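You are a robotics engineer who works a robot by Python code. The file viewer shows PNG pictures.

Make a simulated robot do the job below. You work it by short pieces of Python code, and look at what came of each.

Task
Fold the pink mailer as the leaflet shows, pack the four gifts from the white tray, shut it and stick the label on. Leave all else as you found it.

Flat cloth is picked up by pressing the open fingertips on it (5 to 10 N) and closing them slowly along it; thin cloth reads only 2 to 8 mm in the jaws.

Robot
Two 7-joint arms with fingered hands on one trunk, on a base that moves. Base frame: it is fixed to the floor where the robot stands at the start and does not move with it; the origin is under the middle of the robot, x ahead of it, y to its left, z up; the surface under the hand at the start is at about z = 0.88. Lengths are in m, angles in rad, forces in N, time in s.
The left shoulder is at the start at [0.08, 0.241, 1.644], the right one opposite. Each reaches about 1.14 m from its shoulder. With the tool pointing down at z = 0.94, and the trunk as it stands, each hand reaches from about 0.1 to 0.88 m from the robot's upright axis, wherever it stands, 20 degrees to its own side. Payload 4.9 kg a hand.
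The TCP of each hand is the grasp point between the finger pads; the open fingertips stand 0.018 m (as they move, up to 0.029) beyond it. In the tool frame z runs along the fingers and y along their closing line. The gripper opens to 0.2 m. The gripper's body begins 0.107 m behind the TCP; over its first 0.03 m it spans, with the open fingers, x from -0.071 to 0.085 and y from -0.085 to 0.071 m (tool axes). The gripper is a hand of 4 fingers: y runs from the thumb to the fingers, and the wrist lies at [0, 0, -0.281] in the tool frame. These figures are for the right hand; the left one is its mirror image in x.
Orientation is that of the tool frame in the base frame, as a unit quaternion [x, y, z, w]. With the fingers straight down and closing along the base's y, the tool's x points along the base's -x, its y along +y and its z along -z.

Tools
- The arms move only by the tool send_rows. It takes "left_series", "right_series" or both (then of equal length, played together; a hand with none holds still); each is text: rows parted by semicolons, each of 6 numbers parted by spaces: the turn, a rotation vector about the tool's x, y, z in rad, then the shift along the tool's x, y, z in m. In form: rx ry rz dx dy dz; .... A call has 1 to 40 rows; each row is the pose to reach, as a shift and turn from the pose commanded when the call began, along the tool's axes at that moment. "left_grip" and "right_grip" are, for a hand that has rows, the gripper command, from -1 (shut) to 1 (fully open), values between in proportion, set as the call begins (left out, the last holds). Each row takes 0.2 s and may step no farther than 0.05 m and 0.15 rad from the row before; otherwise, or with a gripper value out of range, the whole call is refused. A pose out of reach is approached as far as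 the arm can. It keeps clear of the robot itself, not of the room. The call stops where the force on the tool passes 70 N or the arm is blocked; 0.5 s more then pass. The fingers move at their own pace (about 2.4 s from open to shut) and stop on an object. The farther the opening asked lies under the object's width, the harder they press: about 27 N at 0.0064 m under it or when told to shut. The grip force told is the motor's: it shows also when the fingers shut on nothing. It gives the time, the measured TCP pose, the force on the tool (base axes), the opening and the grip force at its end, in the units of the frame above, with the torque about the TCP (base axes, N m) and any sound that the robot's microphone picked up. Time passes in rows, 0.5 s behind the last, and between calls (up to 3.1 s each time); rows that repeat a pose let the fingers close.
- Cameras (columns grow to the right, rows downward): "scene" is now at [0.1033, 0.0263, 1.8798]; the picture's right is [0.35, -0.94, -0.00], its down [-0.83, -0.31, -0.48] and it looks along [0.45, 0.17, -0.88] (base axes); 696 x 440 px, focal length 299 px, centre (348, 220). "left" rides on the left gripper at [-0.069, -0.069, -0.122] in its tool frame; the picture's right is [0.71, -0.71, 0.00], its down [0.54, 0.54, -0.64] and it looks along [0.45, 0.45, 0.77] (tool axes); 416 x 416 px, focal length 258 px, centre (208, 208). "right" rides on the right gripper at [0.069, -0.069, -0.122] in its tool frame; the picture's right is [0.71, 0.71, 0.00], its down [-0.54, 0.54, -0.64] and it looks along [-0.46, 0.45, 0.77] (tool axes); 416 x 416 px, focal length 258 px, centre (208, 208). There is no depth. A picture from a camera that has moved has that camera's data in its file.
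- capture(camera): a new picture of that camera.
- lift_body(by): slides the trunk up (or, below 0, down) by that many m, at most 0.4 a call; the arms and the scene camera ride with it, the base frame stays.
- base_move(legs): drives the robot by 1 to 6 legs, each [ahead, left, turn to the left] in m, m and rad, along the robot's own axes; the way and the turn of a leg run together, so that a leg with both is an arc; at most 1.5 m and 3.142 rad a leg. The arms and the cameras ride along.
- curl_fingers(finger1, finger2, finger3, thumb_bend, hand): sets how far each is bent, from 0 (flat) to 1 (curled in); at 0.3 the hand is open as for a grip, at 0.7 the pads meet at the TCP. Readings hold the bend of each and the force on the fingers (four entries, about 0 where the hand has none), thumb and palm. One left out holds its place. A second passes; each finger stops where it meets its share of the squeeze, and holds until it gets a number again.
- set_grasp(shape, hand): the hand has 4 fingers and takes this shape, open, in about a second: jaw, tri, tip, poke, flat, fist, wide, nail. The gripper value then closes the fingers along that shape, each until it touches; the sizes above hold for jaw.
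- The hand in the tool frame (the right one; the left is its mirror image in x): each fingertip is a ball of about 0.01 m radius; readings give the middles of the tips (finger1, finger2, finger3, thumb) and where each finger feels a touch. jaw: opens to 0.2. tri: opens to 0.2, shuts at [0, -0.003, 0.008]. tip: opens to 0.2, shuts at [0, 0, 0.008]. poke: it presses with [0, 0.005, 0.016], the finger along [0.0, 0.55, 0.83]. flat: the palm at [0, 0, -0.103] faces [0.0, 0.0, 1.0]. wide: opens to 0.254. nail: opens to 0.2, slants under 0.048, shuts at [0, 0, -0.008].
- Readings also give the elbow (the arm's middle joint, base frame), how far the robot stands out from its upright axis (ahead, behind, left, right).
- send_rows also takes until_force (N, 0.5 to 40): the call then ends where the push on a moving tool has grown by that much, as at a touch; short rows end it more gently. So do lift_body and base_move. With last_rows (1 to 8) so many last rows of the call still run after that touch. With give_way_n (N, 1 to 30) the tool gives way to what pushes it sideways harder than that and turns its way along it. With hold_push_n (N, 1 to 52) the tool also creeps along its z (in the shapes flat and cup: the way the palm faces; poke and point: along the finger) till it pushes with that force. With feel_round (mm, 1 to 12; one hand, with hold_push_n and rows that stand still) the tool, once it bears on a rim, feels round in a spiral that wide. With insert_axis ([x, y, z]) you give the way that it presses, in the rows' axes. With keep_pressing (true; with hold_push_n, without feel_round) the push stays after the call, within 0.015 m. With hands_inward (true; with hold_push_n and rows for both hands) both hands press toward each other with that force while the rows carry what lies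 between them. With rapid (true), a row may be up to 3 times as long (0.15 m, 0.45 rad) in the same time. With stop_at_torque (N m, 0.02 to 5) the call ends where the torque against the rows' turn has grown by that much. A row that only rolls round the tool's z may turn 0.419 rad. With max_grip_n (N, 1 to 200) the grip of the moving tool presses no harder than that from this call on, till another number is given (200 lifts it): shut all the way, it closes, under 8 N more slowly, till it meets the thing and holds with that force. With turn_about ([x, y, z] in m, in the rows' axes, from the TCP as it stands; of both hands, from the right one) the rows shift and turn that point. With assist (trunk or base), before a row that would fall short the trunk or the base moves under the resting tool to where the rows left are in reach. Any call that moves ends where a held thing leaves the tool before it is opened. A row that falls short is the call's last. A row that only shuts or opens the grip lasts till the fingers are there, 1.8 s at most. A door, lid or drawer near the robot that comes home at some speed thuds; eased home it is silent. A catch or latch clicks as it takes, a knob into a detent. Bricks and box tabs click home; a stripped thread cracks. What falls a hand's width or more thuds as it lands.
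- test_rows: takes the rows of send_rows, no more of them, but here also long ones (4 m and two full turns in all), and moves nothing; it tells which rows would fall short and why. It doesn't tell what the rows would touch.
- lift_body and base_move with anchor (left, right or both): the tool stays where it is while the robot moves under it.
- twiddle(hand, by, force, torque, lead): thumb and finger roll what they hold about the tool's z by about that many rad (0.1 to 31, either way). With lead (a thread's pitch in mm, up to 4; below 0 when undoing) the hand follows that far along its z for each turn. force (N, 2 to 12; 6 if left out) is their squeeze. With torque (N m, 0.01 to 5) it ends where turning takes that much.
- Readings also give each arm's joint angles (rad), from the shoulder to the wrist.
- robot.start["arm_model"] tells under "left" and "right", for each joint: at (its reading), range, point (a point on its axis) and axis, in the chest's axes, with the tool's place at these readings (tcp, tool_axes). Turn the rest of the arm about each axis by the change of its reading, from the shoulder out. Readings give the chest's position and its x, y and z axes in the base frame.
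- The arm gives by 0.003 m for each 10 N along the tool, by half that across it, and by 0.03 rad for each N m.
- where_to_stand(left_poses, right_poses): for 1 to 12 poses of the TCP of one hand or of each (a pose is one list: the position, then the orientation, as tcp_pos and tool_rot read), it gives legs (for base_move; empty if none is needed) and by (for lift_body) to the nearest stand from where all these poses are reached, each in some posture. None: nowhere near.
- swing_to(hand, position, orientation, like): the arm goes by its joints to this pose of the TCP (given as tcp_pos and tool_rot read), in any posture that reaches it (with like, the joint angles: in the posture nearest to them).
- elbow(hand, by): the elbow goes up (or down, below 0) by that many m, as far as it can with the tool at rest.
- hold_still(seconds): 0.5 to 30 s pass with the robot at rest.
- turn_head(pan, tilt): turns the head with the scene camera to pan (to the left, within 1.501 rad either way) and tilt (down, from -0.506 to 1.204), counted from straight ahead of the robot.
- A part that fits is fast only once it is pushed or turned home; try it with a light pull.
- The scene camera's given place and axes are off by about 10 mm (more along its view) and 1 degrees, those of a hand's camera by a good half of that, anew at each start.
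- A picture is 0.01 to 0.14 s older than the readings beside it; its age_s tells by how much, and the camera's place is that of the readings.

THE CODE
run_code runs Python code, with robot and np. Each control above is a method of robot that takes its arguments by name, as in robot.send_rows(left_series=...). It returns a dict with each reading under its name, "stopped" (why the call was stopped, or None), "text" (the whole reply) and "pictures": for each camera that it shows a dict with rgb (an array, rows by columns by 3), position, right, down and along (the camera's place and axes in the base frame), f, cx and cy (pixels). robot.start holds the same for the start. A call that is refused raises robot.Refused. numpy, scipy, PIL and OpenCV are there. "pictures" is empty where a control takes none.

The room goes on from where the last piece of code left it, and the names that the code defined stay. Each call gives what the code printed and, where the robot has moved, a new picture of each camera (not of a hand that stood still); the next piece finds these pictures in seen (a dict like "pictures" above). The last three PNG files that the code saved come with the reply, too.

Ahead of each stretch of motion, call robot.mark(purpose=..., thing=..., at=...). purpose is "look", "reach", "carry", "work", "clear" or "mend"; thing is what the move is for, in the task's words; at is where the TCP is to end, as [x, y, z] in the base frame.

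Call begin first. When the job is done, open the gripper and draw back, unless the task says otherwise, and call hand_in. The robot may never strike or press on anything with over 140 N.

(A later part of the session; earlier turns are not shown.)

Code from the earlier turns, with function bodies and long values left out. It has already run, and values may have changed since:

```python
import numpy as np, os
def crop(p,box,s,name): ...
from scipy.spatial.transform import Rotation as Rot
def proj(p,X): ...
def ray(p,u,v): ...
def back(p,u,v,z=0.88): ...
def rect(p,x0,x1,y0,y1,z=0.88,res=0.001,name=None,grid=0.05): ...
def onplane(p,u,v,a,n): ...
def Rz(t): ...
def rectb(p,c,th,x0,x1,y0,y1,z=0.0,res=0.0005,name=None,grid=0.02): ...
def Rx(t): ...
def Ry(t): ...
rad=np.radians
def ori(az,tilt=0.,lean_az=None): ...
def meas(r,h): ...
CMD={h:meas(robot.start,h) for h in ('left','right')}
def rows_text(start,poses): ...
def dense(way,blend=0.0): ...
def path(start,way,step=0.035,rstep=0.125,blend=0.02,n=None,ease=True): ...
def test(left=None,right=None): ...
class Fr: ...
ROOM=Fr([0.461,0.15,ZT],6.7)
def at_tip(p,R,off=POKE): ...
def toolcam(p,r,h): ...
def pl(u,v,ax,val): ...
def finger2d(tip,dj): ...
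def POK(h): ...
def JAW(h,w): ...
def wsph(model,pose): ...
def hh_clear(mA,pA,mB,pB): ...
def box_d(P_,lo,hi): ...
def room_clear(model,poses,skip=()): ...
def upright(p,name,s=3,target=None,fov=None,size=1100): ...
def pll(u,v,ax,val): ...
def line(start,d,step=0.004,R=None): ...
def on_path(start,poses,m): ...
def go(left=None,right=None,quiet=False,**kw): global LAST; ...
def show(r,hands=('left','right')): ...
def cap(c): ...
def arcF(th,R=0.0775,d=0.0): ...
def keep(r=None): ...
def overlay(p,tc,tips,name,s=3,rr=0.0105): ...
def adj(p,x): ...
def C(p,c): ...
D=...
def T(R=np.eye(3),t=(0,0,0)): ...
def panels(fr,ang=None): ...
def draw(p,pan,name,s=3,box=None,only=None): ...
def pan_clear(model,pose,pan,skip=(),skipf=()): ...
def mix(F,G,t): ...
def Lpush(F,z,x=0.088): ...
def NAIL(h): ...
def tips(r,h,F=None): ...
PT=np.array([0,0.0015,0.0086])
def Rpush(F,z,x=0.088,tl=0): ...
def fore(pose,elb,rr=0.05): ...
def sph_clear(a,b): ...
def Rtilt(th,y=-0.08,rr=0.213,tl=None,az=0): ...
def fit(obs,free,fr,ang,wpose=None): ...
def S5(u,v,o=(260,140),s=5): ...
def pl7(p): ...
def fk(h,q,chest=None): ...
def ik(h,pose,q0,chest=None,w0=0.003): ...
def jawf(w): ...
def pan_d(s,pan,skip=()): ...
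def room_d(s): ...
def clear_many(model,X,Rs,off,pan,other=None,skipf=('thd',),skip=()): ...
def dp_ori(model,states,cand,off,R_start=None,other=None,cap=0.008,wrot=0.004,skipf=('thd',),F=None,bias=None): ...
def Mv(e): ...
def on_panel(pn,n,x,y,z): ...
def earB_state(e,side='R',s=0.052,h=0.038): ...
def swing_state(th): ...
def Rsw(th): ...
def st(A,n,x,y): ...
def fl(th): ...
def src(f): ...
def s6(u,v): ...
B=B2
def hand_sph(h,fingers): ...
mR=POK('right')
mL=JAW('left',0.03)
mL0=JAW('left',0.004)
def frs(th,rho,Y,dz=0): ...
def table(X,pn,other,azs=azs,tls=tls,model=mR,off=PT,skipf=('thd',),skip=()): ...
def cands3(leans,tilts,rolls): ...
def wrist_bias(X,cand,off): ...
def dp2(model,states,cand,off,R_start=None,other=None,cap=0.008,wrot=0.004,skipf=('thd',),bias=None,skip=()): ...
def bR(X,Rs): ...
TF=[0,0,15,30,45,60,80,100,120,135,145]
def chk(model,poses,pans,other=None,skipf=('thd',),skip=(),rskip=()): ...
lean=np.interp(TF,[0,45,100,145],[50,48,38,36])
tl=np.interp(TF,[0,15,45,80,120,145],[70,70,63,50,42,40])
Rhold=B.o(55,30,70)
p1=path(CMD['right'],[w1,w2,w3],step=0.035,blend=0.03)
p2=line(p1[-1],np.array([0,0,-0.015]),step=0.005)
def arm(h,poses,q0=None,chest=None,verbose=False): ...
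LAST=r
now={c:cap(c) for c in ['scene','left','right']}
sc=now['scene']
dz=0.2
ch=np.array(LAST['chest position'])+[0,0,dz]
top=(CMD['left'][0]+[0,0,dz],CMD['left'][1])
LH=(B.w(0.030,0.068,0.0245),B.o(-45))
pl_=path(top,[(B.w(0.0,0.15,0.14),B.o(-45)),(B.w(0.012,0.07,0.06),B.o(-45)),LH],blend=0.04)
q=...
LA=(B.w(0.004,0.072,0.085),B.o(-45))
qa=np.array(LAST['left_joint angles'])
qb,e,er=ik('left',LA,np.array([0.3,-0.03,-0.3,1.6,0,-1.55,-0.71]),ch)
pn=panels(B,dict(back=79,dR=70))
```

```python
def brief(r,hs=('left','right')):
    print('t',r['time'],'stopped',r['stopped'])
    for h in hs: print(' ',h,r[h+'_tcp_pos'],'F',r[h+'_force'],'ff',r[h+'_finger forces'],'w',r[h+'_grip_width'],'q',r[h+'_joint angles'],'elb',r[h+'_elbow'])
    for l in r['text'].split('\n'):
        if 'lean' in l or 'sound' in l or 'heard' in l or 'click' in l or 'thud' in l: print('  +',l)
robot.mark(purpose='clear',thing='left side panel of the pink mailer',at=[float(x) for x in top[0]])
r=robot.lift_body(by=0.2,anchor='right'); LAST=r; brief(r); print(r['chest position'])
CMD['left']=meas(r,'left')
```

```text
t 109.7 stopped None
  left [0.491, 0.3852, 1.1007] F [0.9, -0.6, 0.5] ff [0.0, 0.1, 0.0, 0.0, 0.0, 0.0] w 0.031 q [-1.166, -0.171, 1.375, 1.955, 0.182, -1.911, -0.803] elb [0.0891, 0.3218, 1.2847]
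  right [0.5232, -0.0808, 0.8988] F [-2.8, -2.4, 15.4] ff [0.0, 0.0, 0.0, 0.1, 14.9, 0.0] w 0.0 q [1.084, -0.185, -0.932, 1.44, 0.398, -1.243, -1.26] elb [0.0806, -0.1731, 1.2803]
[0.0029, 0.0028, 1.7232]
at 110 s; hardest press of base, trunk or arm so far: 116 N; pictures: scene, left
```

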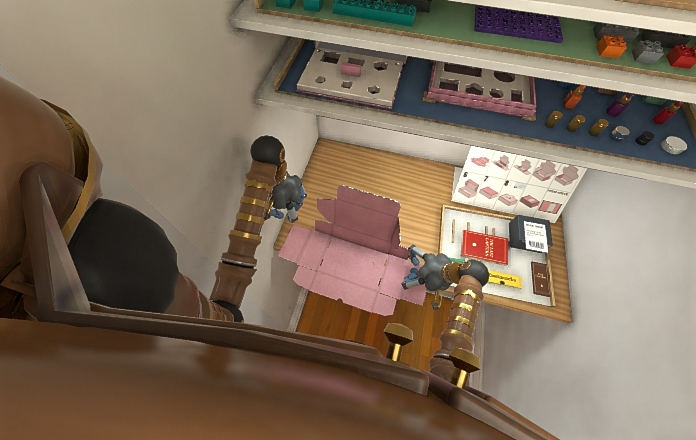

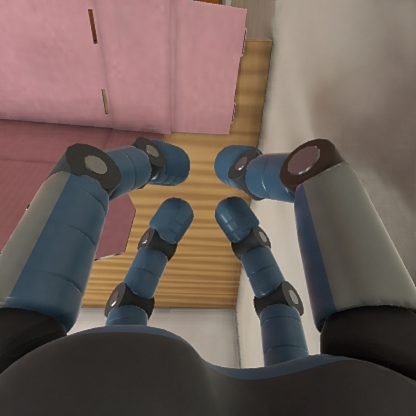

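```python
robot.mark(purpose='reach',thing='base of the pink mailer (to hold it down)',at=[float(x) for x in LH[0]])
r=robot.swing_to(hand='left',position=[float(x) for x in LA[0]],orientation=[float(x) for x in Rot.from_matrix(LA[1]).as_quat()],like=[float(x) for x in qb]); LAST=r; brief(r)
CMD['left']=LA if not r['stopped'] else meas(r,'left')
now={c:cap(c) for c in ['scene','left','right']}; sc=now['scene']
pn=panels(B,dict(back=79,dR=70))
draw(C(now['left'],'left'),pn,'a.png',s=2); draw(C(sc,'scene'),pn,'b.png',s=6,box=(265,170,445,325))
```

```text
t 116.0 stopped None
  left [0.4836, 0.2147, 0.9666] F [1.0, -1.0, -0.3] ff [0.0, 0.1, 0.0, 0.1, 0.0, 0.0] w 0.031 q [0.241, -0.12, -0.271, 1.719, -0.031, -1.607, -0.742] elb [0.069, 0.2291, 1.2768]
  right [0.5234, -0.0806, 0.8988] F [-1.7, -1.2, 13.8] ff [0.0, 0.0, 0.0, 0.0, 13.4, 0.0] w 0.0 q [1.084, -0.183, -0.934, 1.436, 0.4, -1.239, -1.26] elb [0.0835, -0.1768, 1.2807]
at 116 s; hardest press of base, trunk or arm so far: 116 N; pictures: scene, left, a.png, b.png
```

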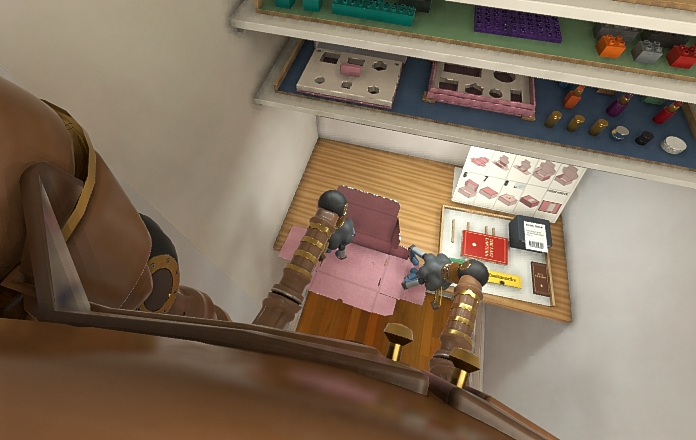

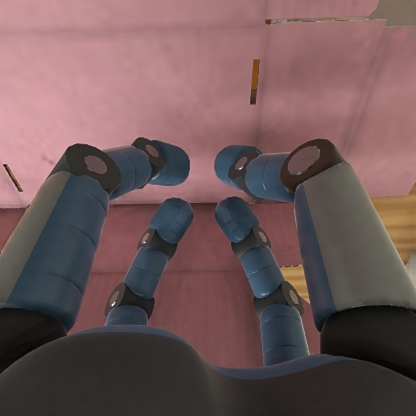

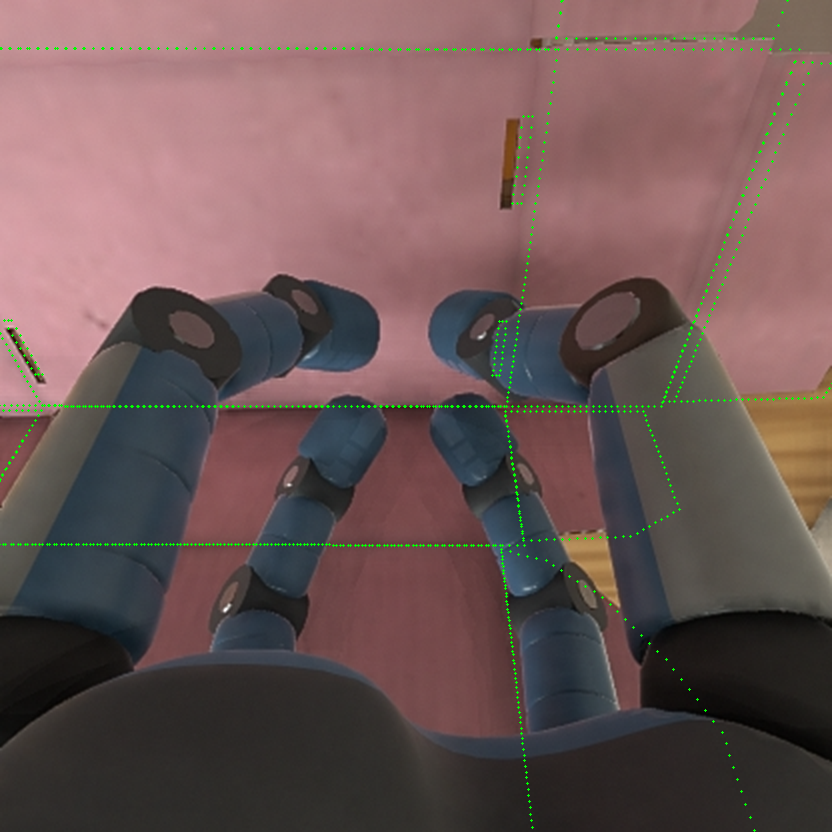

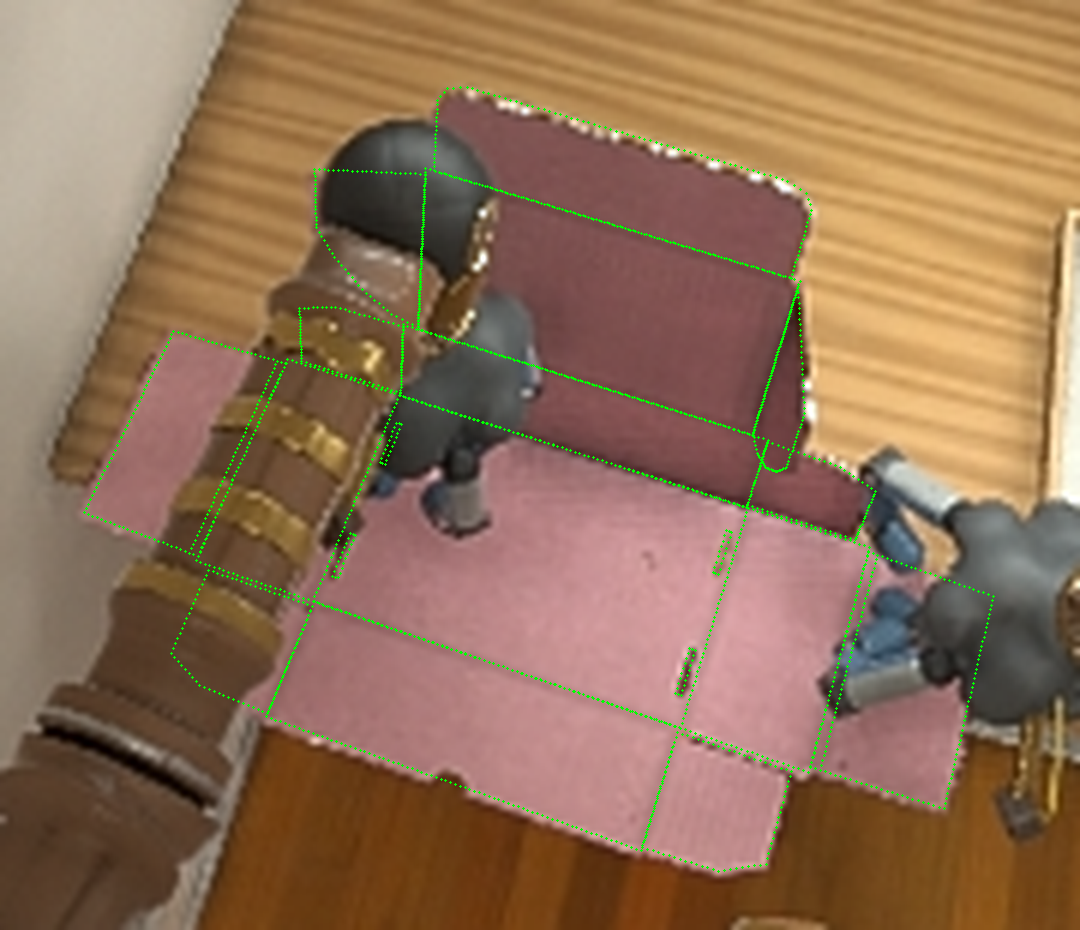

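```python
cs=C(sc,'scene'); cl=C(now['left'],'left')
obs=[(cl,513/2,120/2,'base',(-0.056,0.113)),(cl,506/2,208/2,'base',(-0.026,0.113)),(cl,10/2,329/2,'base',(0.026,-0.113)),(cl,43/2,382/2,'base',(0.056,-0.113)),
     (cs,265+946/6,170+810/6,'iR',(-0.0695,-D['hi'])),(cs,265+84/6,170+513/6,'iL',(-0.0695,D['hi']))]
B,_=fit(obs,[],B,dict(back=79,dR=70),wpose=(0.01,0.01,3)); print(B.c,B.deg)
LH=(B.w(0.031,0.068,0.0132),B.o(-45)); LHc=(B.w(0.031,0.068,0.022),B.o(-45))
oL=np.r_[wsph(mL0,LHc),fore(LHc,[0.1,0.235,1.276])]
sts=[frs(0,0.099,-0.085,-0.008),frs(0,0.064,-0.07,-0.004)]+[frs(t,0.064,-0.07) for t in TF[2:]]
FW=[at_tip(X,B.o(l_-45,t_,l_),PT) for (X,_),t_,l_ in zip(sts,tl,lean)]
up=at_tip(B.w(0.035,-0.212,0.045),Rhold,PT); mid=at_tip(B.w(-0.1,-0.17,0.06),B.o(25,45,58),PT); ov=at_tip(B.w(-0.19,-0.105,0.025),B.o(5,64,50),PT)
pr=path(CMD['right'],[up,mid,ov,FW[0],FW[1]],step=0.035,blend=0.018)
pl_=path(CMD['left'],[(B.w(0.028,0.069,0.04),B.o(-45)),LHc],step=0.02)+line(LHc,LH[0]-LHc[0],step=0.003)
pn=panels(B,dict(back=79,dR=70))
print(len(pr),chk(mR,pr[2:],pn,oL,skipf=())); print(arm('right',pr+FW[2:])); print(arm('left',pl_)); test(left=pl_,right=pr+FW[2:])
```

```text
shift [ 0.0027 -0.002   0.5772] {} res [ 1.6  0.3  1.2 -0.  -0.6 -0.2 -1.3 -0.2  1.  -1.8  0.9  0.3]
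[0.48232822 0.1401415  0.8813    ] 1.4326793806944425
13 {'pan': (0.0048, 'front', 'thd', 10), 'room': {'table': (0.039, 'thd', 0)}, 'other': 0.169}
{'margin': (0.13, 2, 19), 'err': np.float64(0.0), 'wall': np.float64(0.228), 'furn': np.float64(0.213), 'q': array([ 1.51, -1.01, -0.55,  1.63,  0.28, -0.9 , -1.22])}
{'margin': (0.42, 6, 0), 'err': np.float64(0.0), 'wall': np.float64(0.113), 'furn': np.float64(0.155), 'q': array([ 0.23, -0.02, -0.29,  1.45, -0.01, -1.42, -0.7 ])}
every row is in reach
left fingertips at the last pose, as now bent (base frame): [[0.494, 0.191, 0.887], [0.53, 0.192, 0.887], [0.529, 0.227, 0.887], [0.494, 0.225, 0.887]]
right fingertips at the last pose, as now bent (base frame): [[0.428, 0.082, 0.987], [0.457, 0.043, 0.986], [0.429, 0.021, 0.954], [0.452, 0.069, 0.936]]
at 116 s; hardest press of base, trunk or arm so far: 116 N; pictures: scene
```

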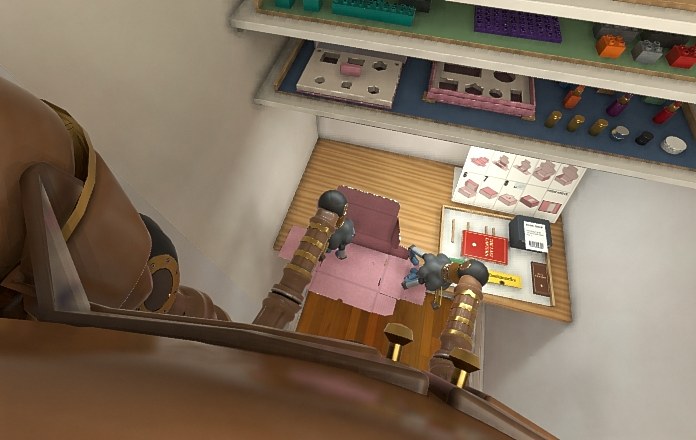

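```python
robot.mark(purpose='reach',thing='front wall of the pink mailer',at=[float(x) for x in pr[-1][0]])
r=go(left=pl_,right=pr,left_grip=-0.96,quiet=True); brief(r); now=keep(r)
print(tips(r,'right',B).round(4)); print(tips(r,'left',B).round(4))
```

```text
t 120.1 stopped None
  left [0.5115, 0.2097, 0.9015] F [-4.5, 2.2, 17.2] ff [0.0, 0.0, 0.1, 0.0, 0.0, 0.1] w 0.0074 q [0.225, -0.028, -0.295, 1.47, -0.014, -1.447, -0.688] elb [0.1081, 0.2353, 1.2754]
  right [0.3391, 0.0592, 0.8736] F [0.2, -0.7, -0.4] ff [0.0, 0.0, 0.0, 0.0, 0.0, 0.0] w 0.0 q [1.415, -0.635, -0.269, 1.147, 0.869, -1.414, -1.826] elb [0.0545, -0.0084, 1.3418]
[[-0.1823 -0.0836  0.0277]
 [-0.145  -0.1151  0.0283]
 [-0.1542 -0.1264 -0.0185]
 [-0.1405 -0.0711 -0.0109]]
[[0.0241 0.0617 0.0139]
 [0.0383 0.0617 0.0135]
 [0.0381 0.0758 0.0142]
 [0.0234 0.0757 0.0145]]
at 120 s; hardest press of base, trunk or arm so far: 116 N; pictures: scene, right, left
```

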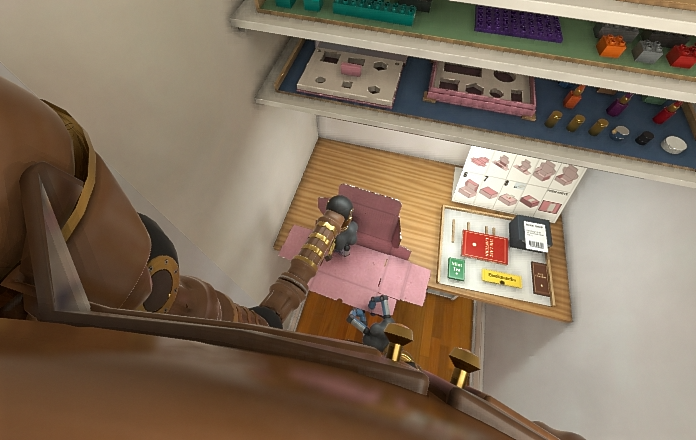

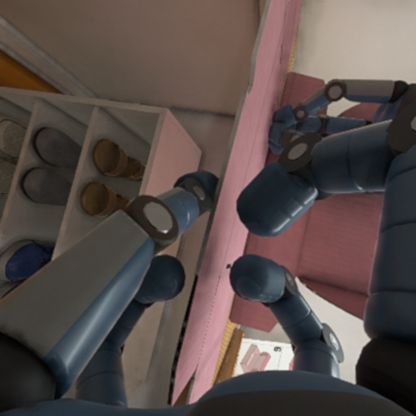

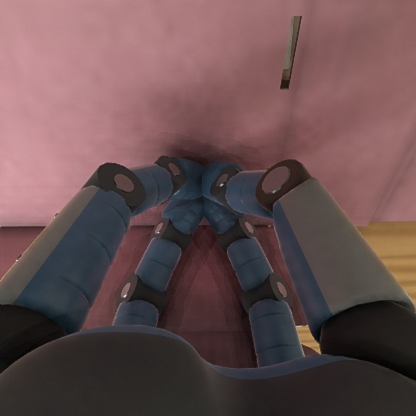

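```python
pf=path(CMD['right'],FW[2:],step=0.014,rstep=0.08,blend=0.003)
plh=[(CMD['left'][0]-[0,0,0.0045],CMD['left'][1])]
print(len(pf),arm('right',pf)); tt=robot.test_rows(right_series=rows_text(CMD['right'],pf))['text']; print(tt[:150])
if tt.startswith('every'):
    robot.mark(purpose='work',thing='front wall of the pink mailer',at=[float(x) for x in pf[-1][0]])
    r=go(left=plh,right=pf,quiet=True); brief(r); mx=keep(r); print(tips(r,'right',B).round(4)[3], r['right_touch'])
    crop(mx['scene'],(265,170,445,325),6,'b.png')
```

```text
14 {'margin': (0.07, 2, 11), 'err': np.float64(0.0), 'wall': np.float64(0.217), 'furn': np.float64(0.267), 'q': array([ 1.66, -1.08, -0.48,  1.63,  0.25, -0.94, -1.4 ])}
every row is in reach
right fingertips at the last pose, as now bent (base frame): [[0.428, 0.082, 0.987], [0.457, 0.043, 0.986], [0.429, 0.021, 0.954
t 123.4 stopped None
  left [0.5132, 0.2089, 0.8999] F [0.4, -2.2, 24.4] ff [0.0, 0.0, 0.0, 0.1, 0.1, 0.0] w 0.0075 q [0.227, -0.024, -0.293, 1.464, -0.01, -1.438, -0.688] elb [0.1114, 0.2368, 1.2767]
  right [0.4473, 0.0663, 0.9434] F [-3.5, -0.4, 3.8] ff [0.0, 0.0, 0.0, 0.0, 4.8, 0.0] w 0.0 q [1.412, -0.977, -0.576, 1.669, 0.307, -0.897, -1.117] elb [0.0478, 0.1101, 1.4429]
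[-0.0308 -0.0711  0.0578] [None, None, None, [-0.0057, 0.0013, 0.0187]]
at 123 s; hardest press of base, trunk or arm so far: 116 N; pictures: scene, right, b.png
```

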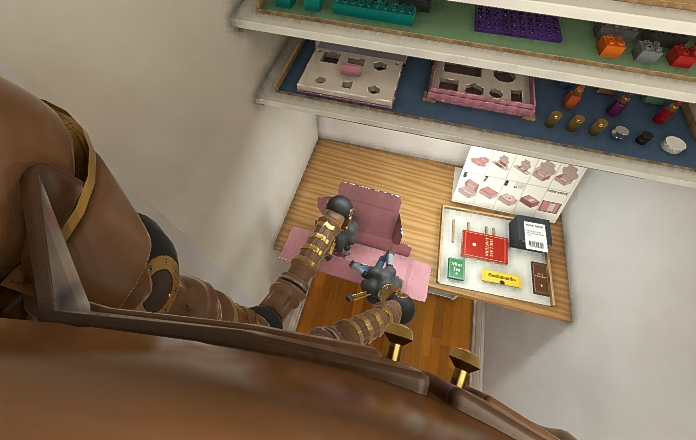

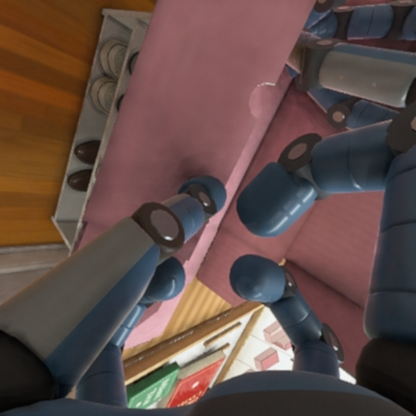

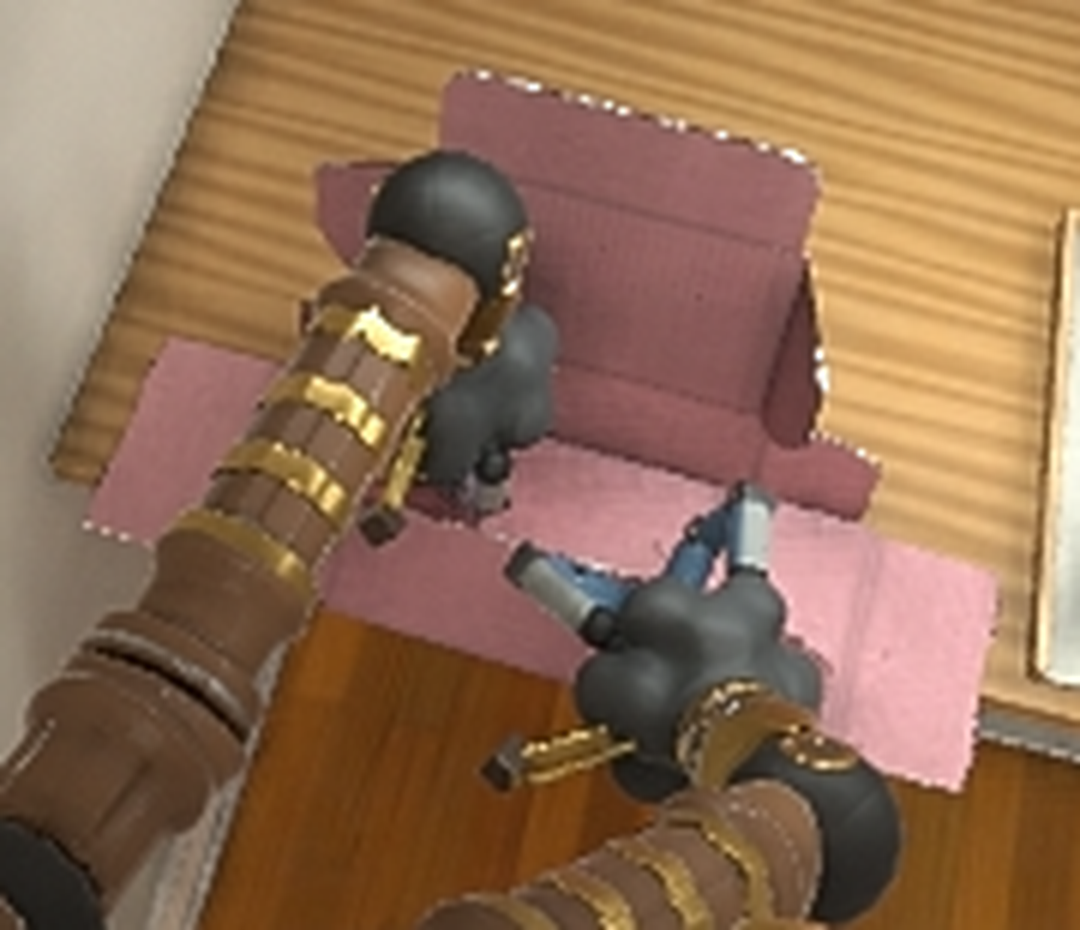

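```python
print(LAST['text'])
m=meas(LAST,'right'); print('err',(m[0]-CMD['right'][0]).round(4),Rot.from_matrix(CMD['right'][1].T@m[1]).as_rotvec().round(3))
now={c:cap(c) for c in ['scene','left','right']}; sc=now['scene']; cs=C(sc,'scene'); cl=C(now['left'],'left'); cr=C(now['right'],'right')
def s6(u,v): return (265+u/6,170+v/6)
obs=[(cs,*s6(962,793),'iR',(-0.0695,-D['hi'])),(cs,*s6(85,525),'iL',(-0.0695,D['hi'])),(cs,*s6(998,577),'iR',(0.0695,-D['hi'])),(cs,*s6(170,338),'iL',(0.0695,D['hi']))]
B3,_=fit(obs,[],B,dict(back=79,dR=70),wpose=(0.02,0.02,5)); print(B3.c,B3.deg)
pn=panels(B3,dict(back=76,dR=70,front=130))
draw(cr,pn,'a.png',s=3); draw(cl,pn,'c.png',s=2); draw(cs,pn,'b.png',s=6,box=(265,170,445,325))
print(tips(LAST,'right',B3)[3])
```

```text
time: 123.4
left_tcp_pos: [0.5132, 0.2089, 0.8999]
left_tool_rot: [0.918, 0.396, 0.001, -0.001]
left_force: [0.4, -2.2, 24.4]
left_moment: [0.02, 0.01, 0.09]
left_grip_width: 0.0075
left_grip_force: 15.3
left_shape: jaw
left_bend: [0.71, 0.71, 0.7, 0.68]
left_finger forces: [0.0, 0.0, 0.0, 0.1, 0.1, 0.0]
left_fingertips: [[-0.0098, 0.0002, 0.0063], [0.0001, 0.0103, 0.0066], [0.01, 0.0002, 0.006], [-0.0003, -0.0088, 0.006]]
left_joint angles: [0.227, -0.024, -0.293, 1.464, -0.01, -1.438, -0.688]
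left_elbow: [0.1114, 0.2368, 1.2767]
right_tcp_pos: [0.4473, 0.0663, 0.9434]
right_tool_rot: [0.704, 0.619, 0.348, 0.024]
right_force: [-3.5, -0.4, 3.8]
right_moment: [-0.03, 0.03, 0.03]
right_grip_width: 0.0
right_grip_force: 0.1
right_shape: poke
right_bend: [0.75, 0.75, 0.75, 0.8]
right_finger forces: [0.0, 0.0, 0.0, 0.0, 4.8, 0.0]
right_fingertips: [[0.034, 0.0, -0.0389], [-0.0004, 0.0346, -0.0391], [-0.0349, -0.0001, -0.0372], [-0.0003, 0.0027, 0.0072]]
right_touch: [-, -, -, [-0.0057, 0.0013, 0.0187]]
right_joint angles: [1.412, -0.977, -0.576, 1.669, 0.307, -0.897, -1.117]
right_elbow: [0.0478, 0.1101, 1.4429]
left joints allow a turn about the tool's z of: [2.269, -3.665]
right joints allow a turn about the tool's z of: [0.0, -0.175]
trunk travel left (down, up): [-0.742, 0.098]
robot x, y, heading: [0.0013, 0.0, -0.001]
stands out: [0.587, 0.3, 0.336, 0.338]
chest position: [0.0004, 0.0019, 1.7232]
chest axes: [[1.0, 0.0, 0.0], [0.0, 1.0, -0.0006], [0.0, 0.0006, 1.0]]
head pan, tilt: [0.354, 1.073]
hardest press of base, trunk or arm so far: 116 N
stops so far: 1
err [-0.0013 -0.0001  0.0098] [-0.011  0.01  -0.004]
shift [-6.0000e-04 -7.0000e-04  1.4613e+00] {} res [-0.8 -0.5  0.6 -0.   0.1  0.3  0.2  0.5]
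[0.48171988 0.13942399 0.8813    ] 2.8939690851198083
[-0.03192695 -0.06963868  0.05776726]
at 123 s; hardest press of base, trunk or arm so far: 116 N; pictures: a.png, c.png, b.png
```

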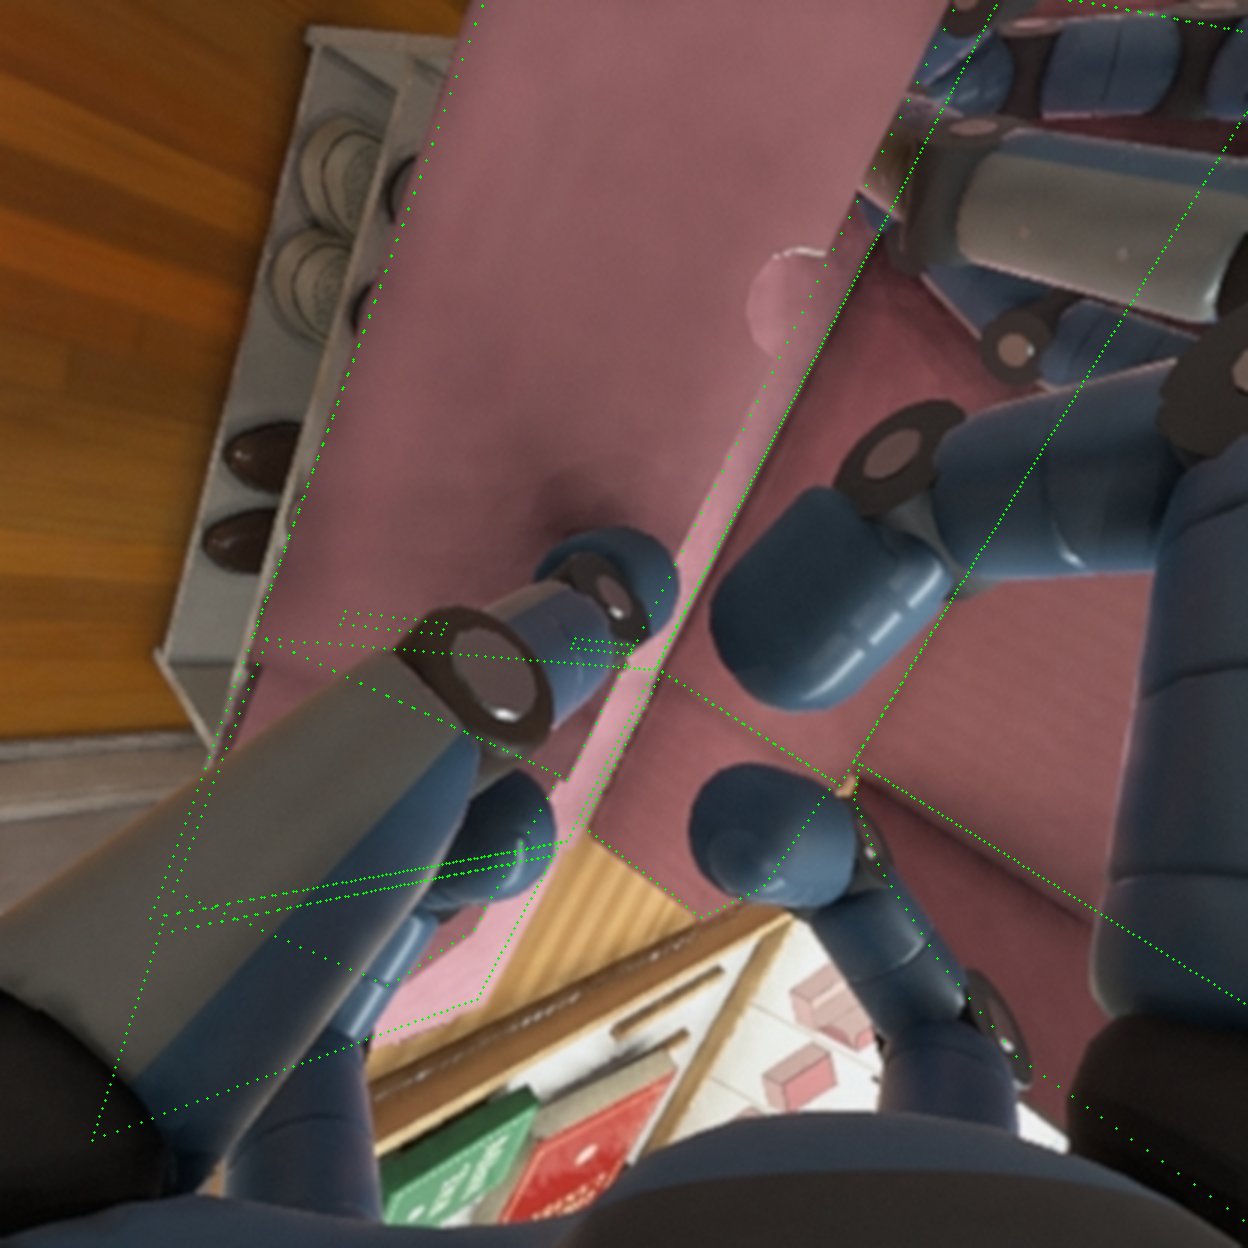

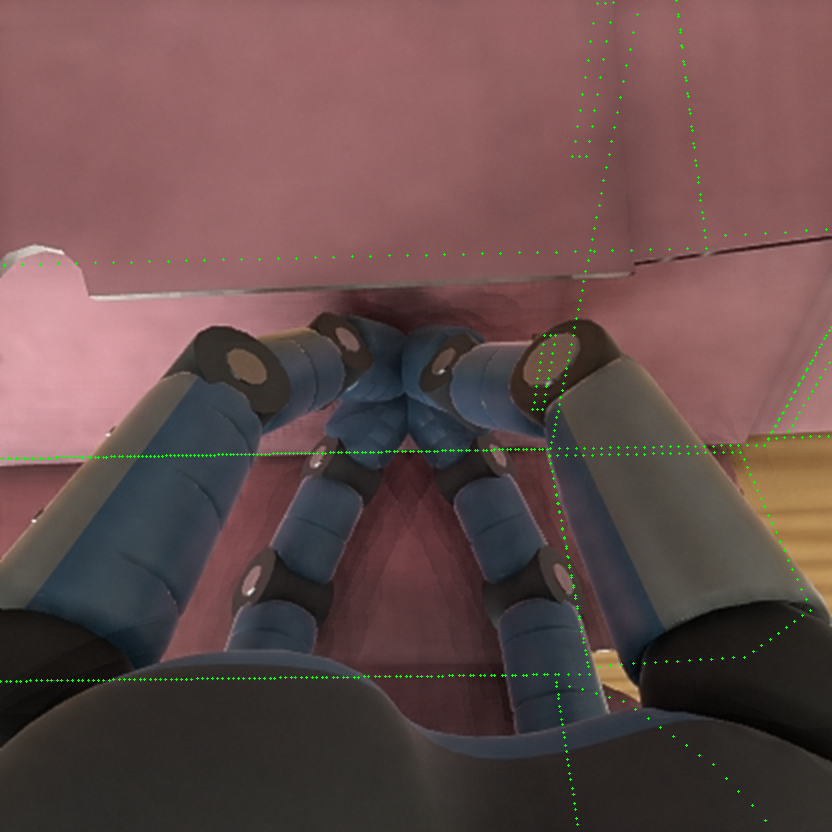

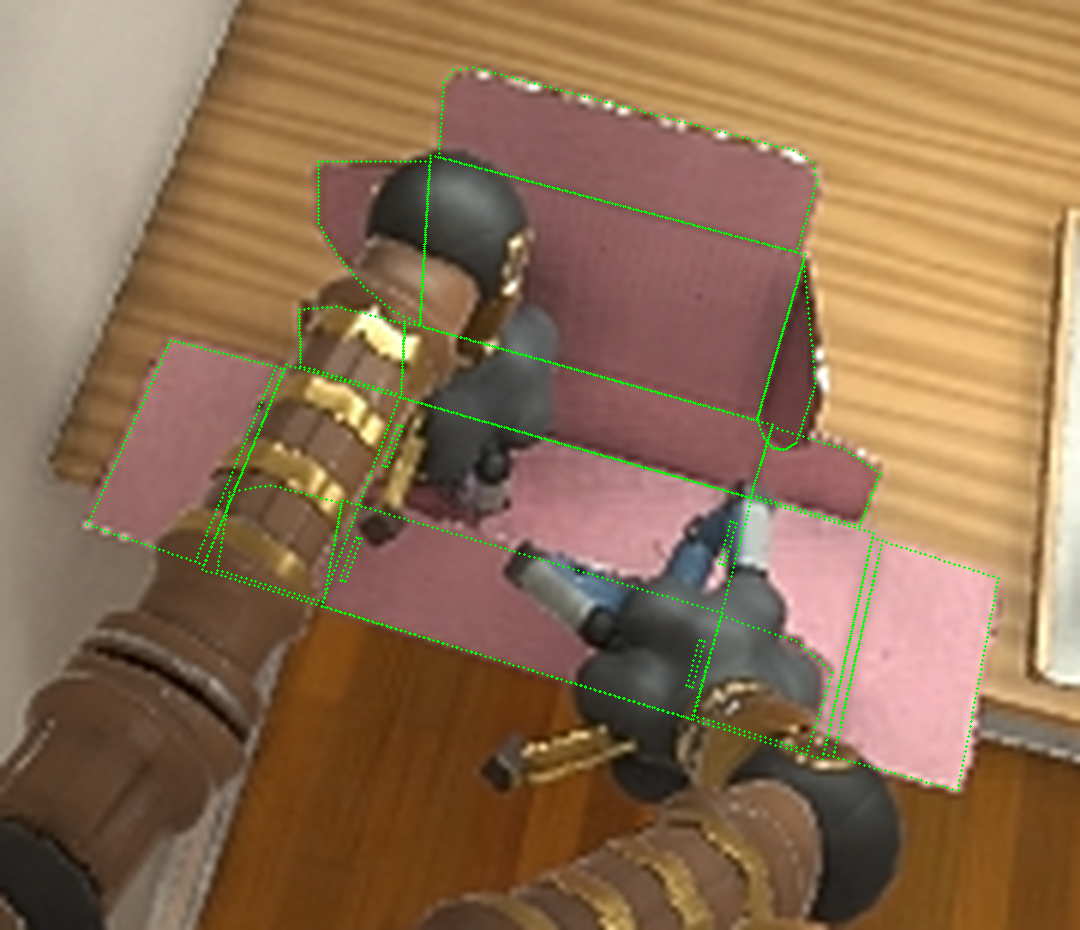

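```python
B=B3
def sync(h,k=0.0002):
    m=meas(LAST,h); CMD[h]=(m[0]-k*np.array(LAST[h+'_force']),m[1])
sync('right')
R0=CMD['right'][1]
way=[at_tip(frs(t,rho,-0.07)[0],R0,PT) for t,rho in ((141,0.068),(147,0.066),(152,0.065))]
print([B.b(p_[0]+p_[1]@PT).round(4) for p_ in way], chk(mR,way,panels(B,dict(back=76,dR=70,front=146)),oL))
print(pan_clear(mL0,meas(LAST,'left'),panels(B,dict(back=70,front=148)),skip=('base','back','lid')))
print(arm('right',way)); tt=robot.test_rows(right_series=rows_text(CMD['right'],way))['text']; print(tt[:250])
```

```text
[array([-0.0301, -0.07  ,  0.052 ]), array([-0.0266, -0.07  ,  0.0458]), array([-0.0236, -0.07  ,  0.0409])] {'pan': (0.0026, 'eFR', 'f3m', 2), 'room': {'table': (0.032, 'thd', 2)}, 'other': 0.037}
(0.0065, 'front', 'f1m')
{'margin': (0.19, 2, 0), 'err': np.float64(0.0), 'wall': np.float64(0.24), 'furn': np.float64(0.258), 'q': array([ 1.44, -0.94, -0.6 ,  1.61,  0.3 , -0.88, -1.12])}
every row is in reach
right fingertips at the last pose, as now bent (base frame): [[0.436, 0.08, 0.972], [0.465, 0.041, 0.972], [0.436, 0.02, 0.939], [0.462, 0.067, 0.922]]
at 123 s; hardest press of base, trunk or arm so far: 116 N; pictures: scene
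```

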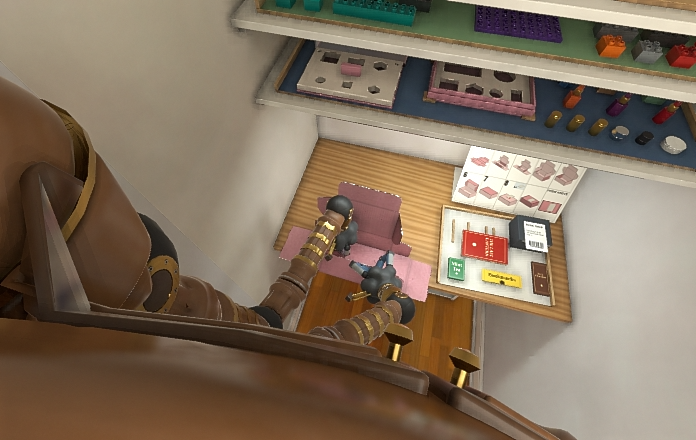

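```python
robot.mark(purpose='work',thing='front wall of the pink mailer',at=[float(x) for x in way[-1][0]])
r=go(right=way,quiet=True); brief(r); mx=keep(r); print(tips(r,'right',B).round(4)[3], r['right_touch'])
cl=C(mx['left'],'left'); draw(cl,panels(B,dict(back=76,dR=70,front=145)),'c.png',s=2)
```

```text
t 124.5 stopped None
  left [0.5134, 0.2091, 0.8999] F [2.7, -2.7, 23.6] ff [0.0, 0.0, 0.0, 0.1, 0.0, 0.0] w 0.0075 q [0.225, -0.024, -0.293, 1.463, -0.01, -1.435, -0.688] elb [0.1116, 0.2357, 1.2763]
  right [0.4522, 0.0668, 0.9332] F [-9.6, 3.7, 16.1] ff [0.0, 0.1, 0.0, 0.0, 17.8, 0.0] w 0.0 q [1.421, -0.948, -0.588, 1.621, 0.321, -0.883, -1.121] elb [0.0514, 0.1025, 1.4354]
[-0.0261 -0.0711  0.0518] [None, None, None, [-0.0063, 0.0071, 0.0155]]
at 124 s; hardest press of base, trunk or arm so far: 116 N; pictures: scene, right, c.png
```

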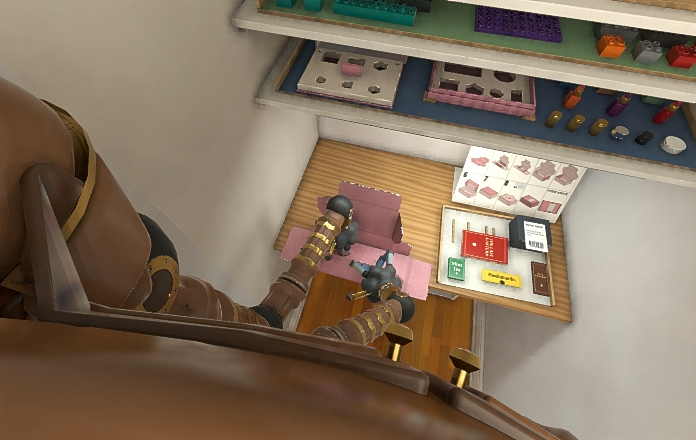

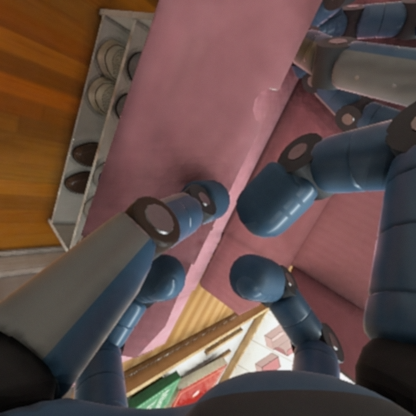

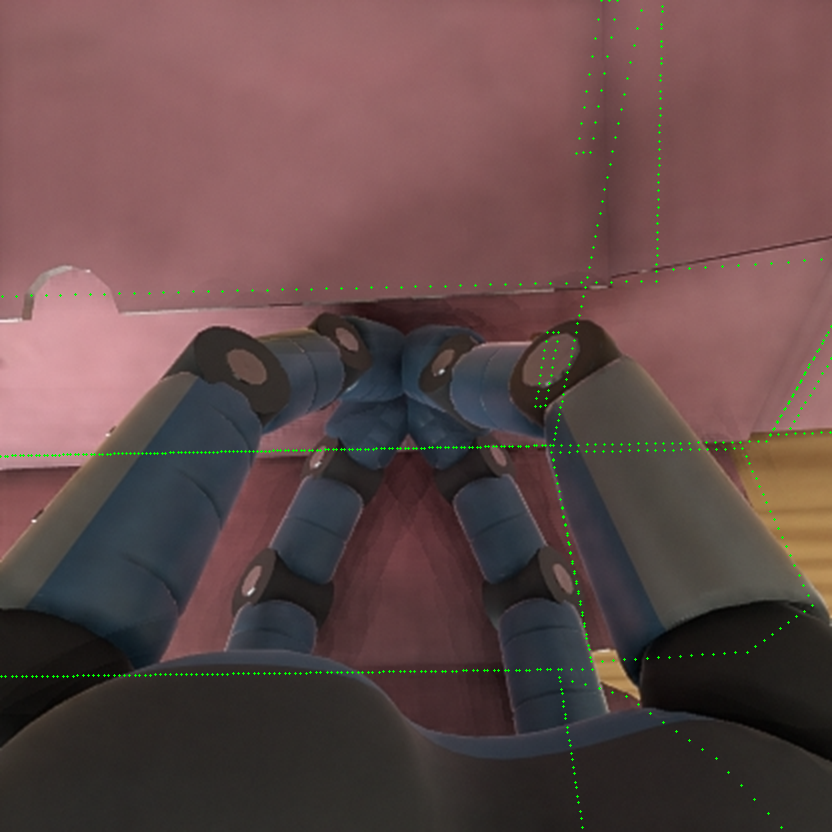

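```python
ST=dict(back=76,front=80,dR=70)
def ear_state(name,phi,h=0.045,rho=0.052,extra=0.,dz=0.,A0=None,wmax=None):
    A=dict(ST if A0 is None else A0); wall='front' if name[1]=='F' else 'back'; s=1 if name[2]=='L' else -1; sx=-1 if name[1]=='F' else 1
    M=min(0.086*max(phi,0)/30,0.07); th=A[wall]+np.degrees(M/rho*np.cos(rad(phi))*h/0.18)-extra
    if phi>3: th=min(th,90+np.degrees(np.arcsin(min(1,0.003/(0.071*np.sin(rad(phi)))))))
    if wmax is not None: th=min(th,wmax)
    A[wall]=th; A[name]=phi; pn=panels(B,A)
    return on_panel(pn,name,sx*h,s*rho,-0.0118+dz),pn
LHm=meas(LAST,'left'); oL=np.r_[wsph(mL0,LHm),fore(LHm,LAST['left_elbow'])]
PH=[0,25,50,75,100,122,143,143]; EX=[0,0,0,0,0,0,0,14]
cand=cands3(range(30,151,10),range(10,81,10),range(-60,61,15)); print(len(cand))
sF=[ear_state('eFR',0,dz=-0.008)]+[ear_state('eFR',p_,extra=x_) for p_,x_ in zip(PH,EX)]
print([B.b(X).round(3).tolist() for X,_ in sF])
oF=dp2(mR,sF,cand,PT,R_start=B.o(20,45,60),other=oL,bias=bR); print(oF)
A1=dict(ST,eFR=80)
sB=[ear_state('eBR',0,rho=0.095,A0=A1),ear_state('eBR',0,dz=-0.006,A0=A1)]+[ear_state('eBR',p_,extra=x_,A0=A1,wmax=77) for p_,x_ in zip(PH,EX)]
print([B.b(X).round(3).tolist() for X,_ in sB])
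oB=dp2(mR,sB,cand,PT,R_start=B.o(*oF[4][0]),other=oL,bias=bR); print(oB)
```

```text
936
[[-0.103, -0.171, 0.041], [-0.095, -0.171, 0.042], [-0.06, -0.171, 0.044], [-0.041, -0.161, 0.044], [-0.032, -0.144, 0.049], [-0.034, -0.122, 0.056], [-0.044, -0.101, 0.06], [-0.058, -0.085, 0.058], [-0.073, -0.085, 0.061]]
[((45, 40, 90), 0.0124), ((45, 40, 90), 0.0091), ((45, 40, 90), 0.0188), ((45, 40, 90), 0.0211), ((45, 40, 90), 0.0084), ((45, 40, 90), 0.0111), ((45, 40, 90), 0.014), ((45, 40, 90), 0.0072), ((45, 40, 90), 0.0099)]
[[0.098, -0.214, 0.041], [0.104, -0.171, 0.039], [0.098, -0.171, 0.041], [0.075, -0.171, 0.046], [0.054, -0.161, 0.051], [0.04, -0.144, 0.054], [0.038, -0.122, 0.059], [0.048, -0.101, 0.062], [0.062, -0.085, 0.059], [0.077, -0.085, 0.061]]
[((90, 60, 120), 0.0074), ((90, 60, 120), 0.0119), ((90, 60, 120), 0.0063), ((80, 60, 110), 0.012), ((70, 60, 100), 0.0174), ((50, 70, 80), 0.0184), ((40, 70, 70), 0.0078), ((45, 70, 60), 0.0104), ((45, 70, 60), 0.0118), ((45, 70, 60), 0.0164)]
at 124 s; hardest press of base, trunk or arm so far: 116 N; pictures: none, as the robot has not moved
```

```python
Re=B.o(45,40,90)
rel=[at_tip(frs(t,0.064,-0.07)[0],R0,PT) for t in (140,125,105,88)]
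e0=at_tip(ear_state('eFR',0,h=0.04,dz=-0.009)[0],Re,PT)
way=rel+[at_tip(B.w(-0.112,-0.09,0.056),B.o(0,42,45),PT),at_tip(B.w(-0.112,-0.15,0.045),B.o(35,40,80),PT),e0]
pa=path(CMD['right'],way,step=0.022,rstep=0.12,blend=0.008)
pn=panels(B,ST)
print(len(pa),chk(mR,pa[5:],pn,oL,skipf=())); print([round(pan_clear(mR,p_,pn)[0],3) for p_ in pa])
print(arm('right',pa,verbose=True)); test(right=pa)
```

```text
13 {'pan': (-0.0007, 'eFR', 'f3m', 3), 'room': {}, 'other': 0.118}
[-0.01, -0.014, -0.011, -0.007, 0.008, 0.016, 0.013, 0.005, -0.001, 0.001, 0.004, 0.007, 0.008]
0 [ 1.42 -0.95 -0.59  1.63  0.31 -0.88 -1.11] [0.047 0.104 1.438]
1 [ 1.39 -0.98 -0.56  1.69  0.32 -0.9  -1.12] [0.032 0.11  1.447]
2 [ 1.35 -1.   -0.52  1.73  0.35 -0.91 -1.13] [0.016 0.113 1.454]
3 [ 1.31 -1.01 -0.49  1.75  0.38 -0.92 -1.15] [1.000e-03 1.110e-01 1.455e+00]
4 [ 1.27 -0.95 -0.47  1.76  0.39 -1.02 -1.17] [-0.01   0.092  1.434]
5 [ 1.24 -0.89 -0.48  1.76  0.38 -1.12 -1.19] [-0.014  0.071  1.414]
6 [ 1.22 -0.82 -0.5   1.75  0.36 -1.21 -1.2 ] [-0.011  0.051  1.394]
7 [ 1.2  -0.76 -0.53  1.74  0.33 -1.3  -1.21] [-0.007  0.029  1.375]
8 [ 1.19 -0.69 -0.56  1.72  0.32 -1.38 -1.23] [-1.000e-03  6.000e-03  1.357e+00]
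9 [ 1.17 -0.62 -0.6   1.69  0.31 -1.45 -1.25] [ 0.006 -0.018  1.34 ]
10 [ 1.16 -0.55 -0.64  1.66  0.31 -1.52 -1.28] [ 0.016 -0.043  1.325]
11 [ 1.16 -0.46 -0.69  1.6   0.32 -1.57 -1.3 ] [ 0.031 -0.074  1.309]
12 [ 1.16 -0.42 -0.72  1.56  0.33 -1.6  -1.32] [ 0.039 -0.09   1.302]
{'margin': (0.14, 2, 3), 'err': np.float64(0.0), 'wall': np.float64(0.231), 'furn': np.float64(0.225), 'q': array([ 1.16, -0.42, -0.72,  1.56,  0.33, -1.6 , -1.32])}
every row is in reach
right fingertips at the last pose, as now bent (base frame): [[0.362, -0.05, 0.967], [0.411, -0.049, 0.967], [0.413, -0.085, 0.935], [0.391, -0.037, 0.921]]
at 124 s; hardest press of base, trunk or arm so far: 116 N; pictures: scene
```

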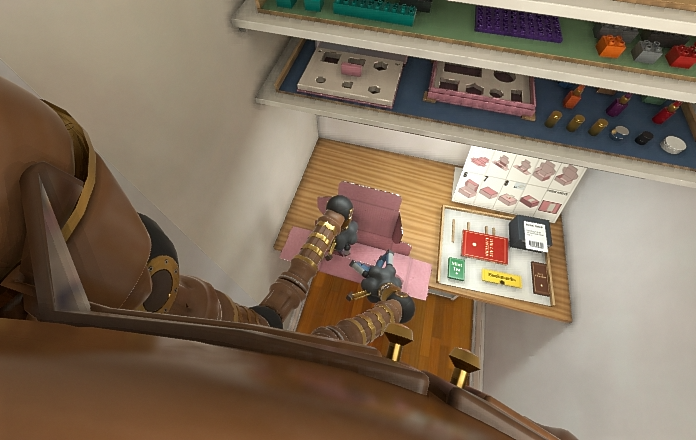

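```python
def ok_rows(left=None,right=None):
    a={}; n=max(len(left or []),len(right or []))
    for h,ps_ in (('left',left),('right',right)):
        if ps_: a[h+'_series']=rows_text(CMD[h],list(ps_)+[ps_[-1]]*(n-len(ps_)))
    t=robot.test_rows(**a)['text']; good=t.startswith('every')
    if not good: print(t)
    return good
def mark(p,t,at): robot.mark(purpose=p,thing=t,at=[round(float(x),4) for x in at])
way=rel+[at_tip(B.w(-0.118,-0.09,0.056),B.o(-2,41,43),PT),at_tip(B.w(-0.12,-0.155,0.046),B.o(35,40,80),PT),e0]
pa=path(CMD['right'],way,step=0.022,rstep=0.12,blend=0.008)
cl_=[round(pan_clear(mR,p_,pn)[0],3) for p_ in pa]; print(cl_)
if min(cl_[5:])>0.002 and ok_rows(right=pa):
    mark('reach','right front ear of the pink mailer',pa[-1][0])
    r=go(right=pa,quiet=True); brief(r); now=keep(r); print(tips(r,'right',B).round(4)[3], (meas(r,'right')[0]-CMD['right'][0]).round(4))
    sc=now['scene']; draw(C(sc,'scene'),pn,'b.png',s=6,box=(265,170,445,325)); draw(C(now['right'],'right'),pn,'a.png',s=2)
```

```text
[-0.01, -0.013, -0.011, -0.005, 0.013, 0.019, 0.018, 0.013, 0.008, 0.009, 0.012, 0.008, 0.008]
t 128.1 stopped None
  left [0.5136, 0.209, 0.8998] F [-1.4, 1.5, 26.5] ff [0.0, 0.0, 0.1, 0.0, 0.0, 0.0] w 0.0075 q [0.225, -0.024, -0.293, 1.463, -0.012, -1.44, -0.688] elb [0.1116, 0.2357, 1.2763]
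  right [0.3872, -0.0428, 0.9205] F [-0.6, 0.1, -0.5] ff [0.0, 0.0, 0.0, 0.0, 0.0, 0.0] w 0.0 q [1.257, -0.468, -0.735, 1.573, 0.267, -1.613, -1.391] elb [0.0522, -0.066, 1.3098]
[-0.1045 -0.1716  0.0333] [ 0.0004  0.0001 -0.0025]
at 128 s; hardest press of base, trunk or arm so far: 116 N; pictures: scene, right, b.png, a.png
```

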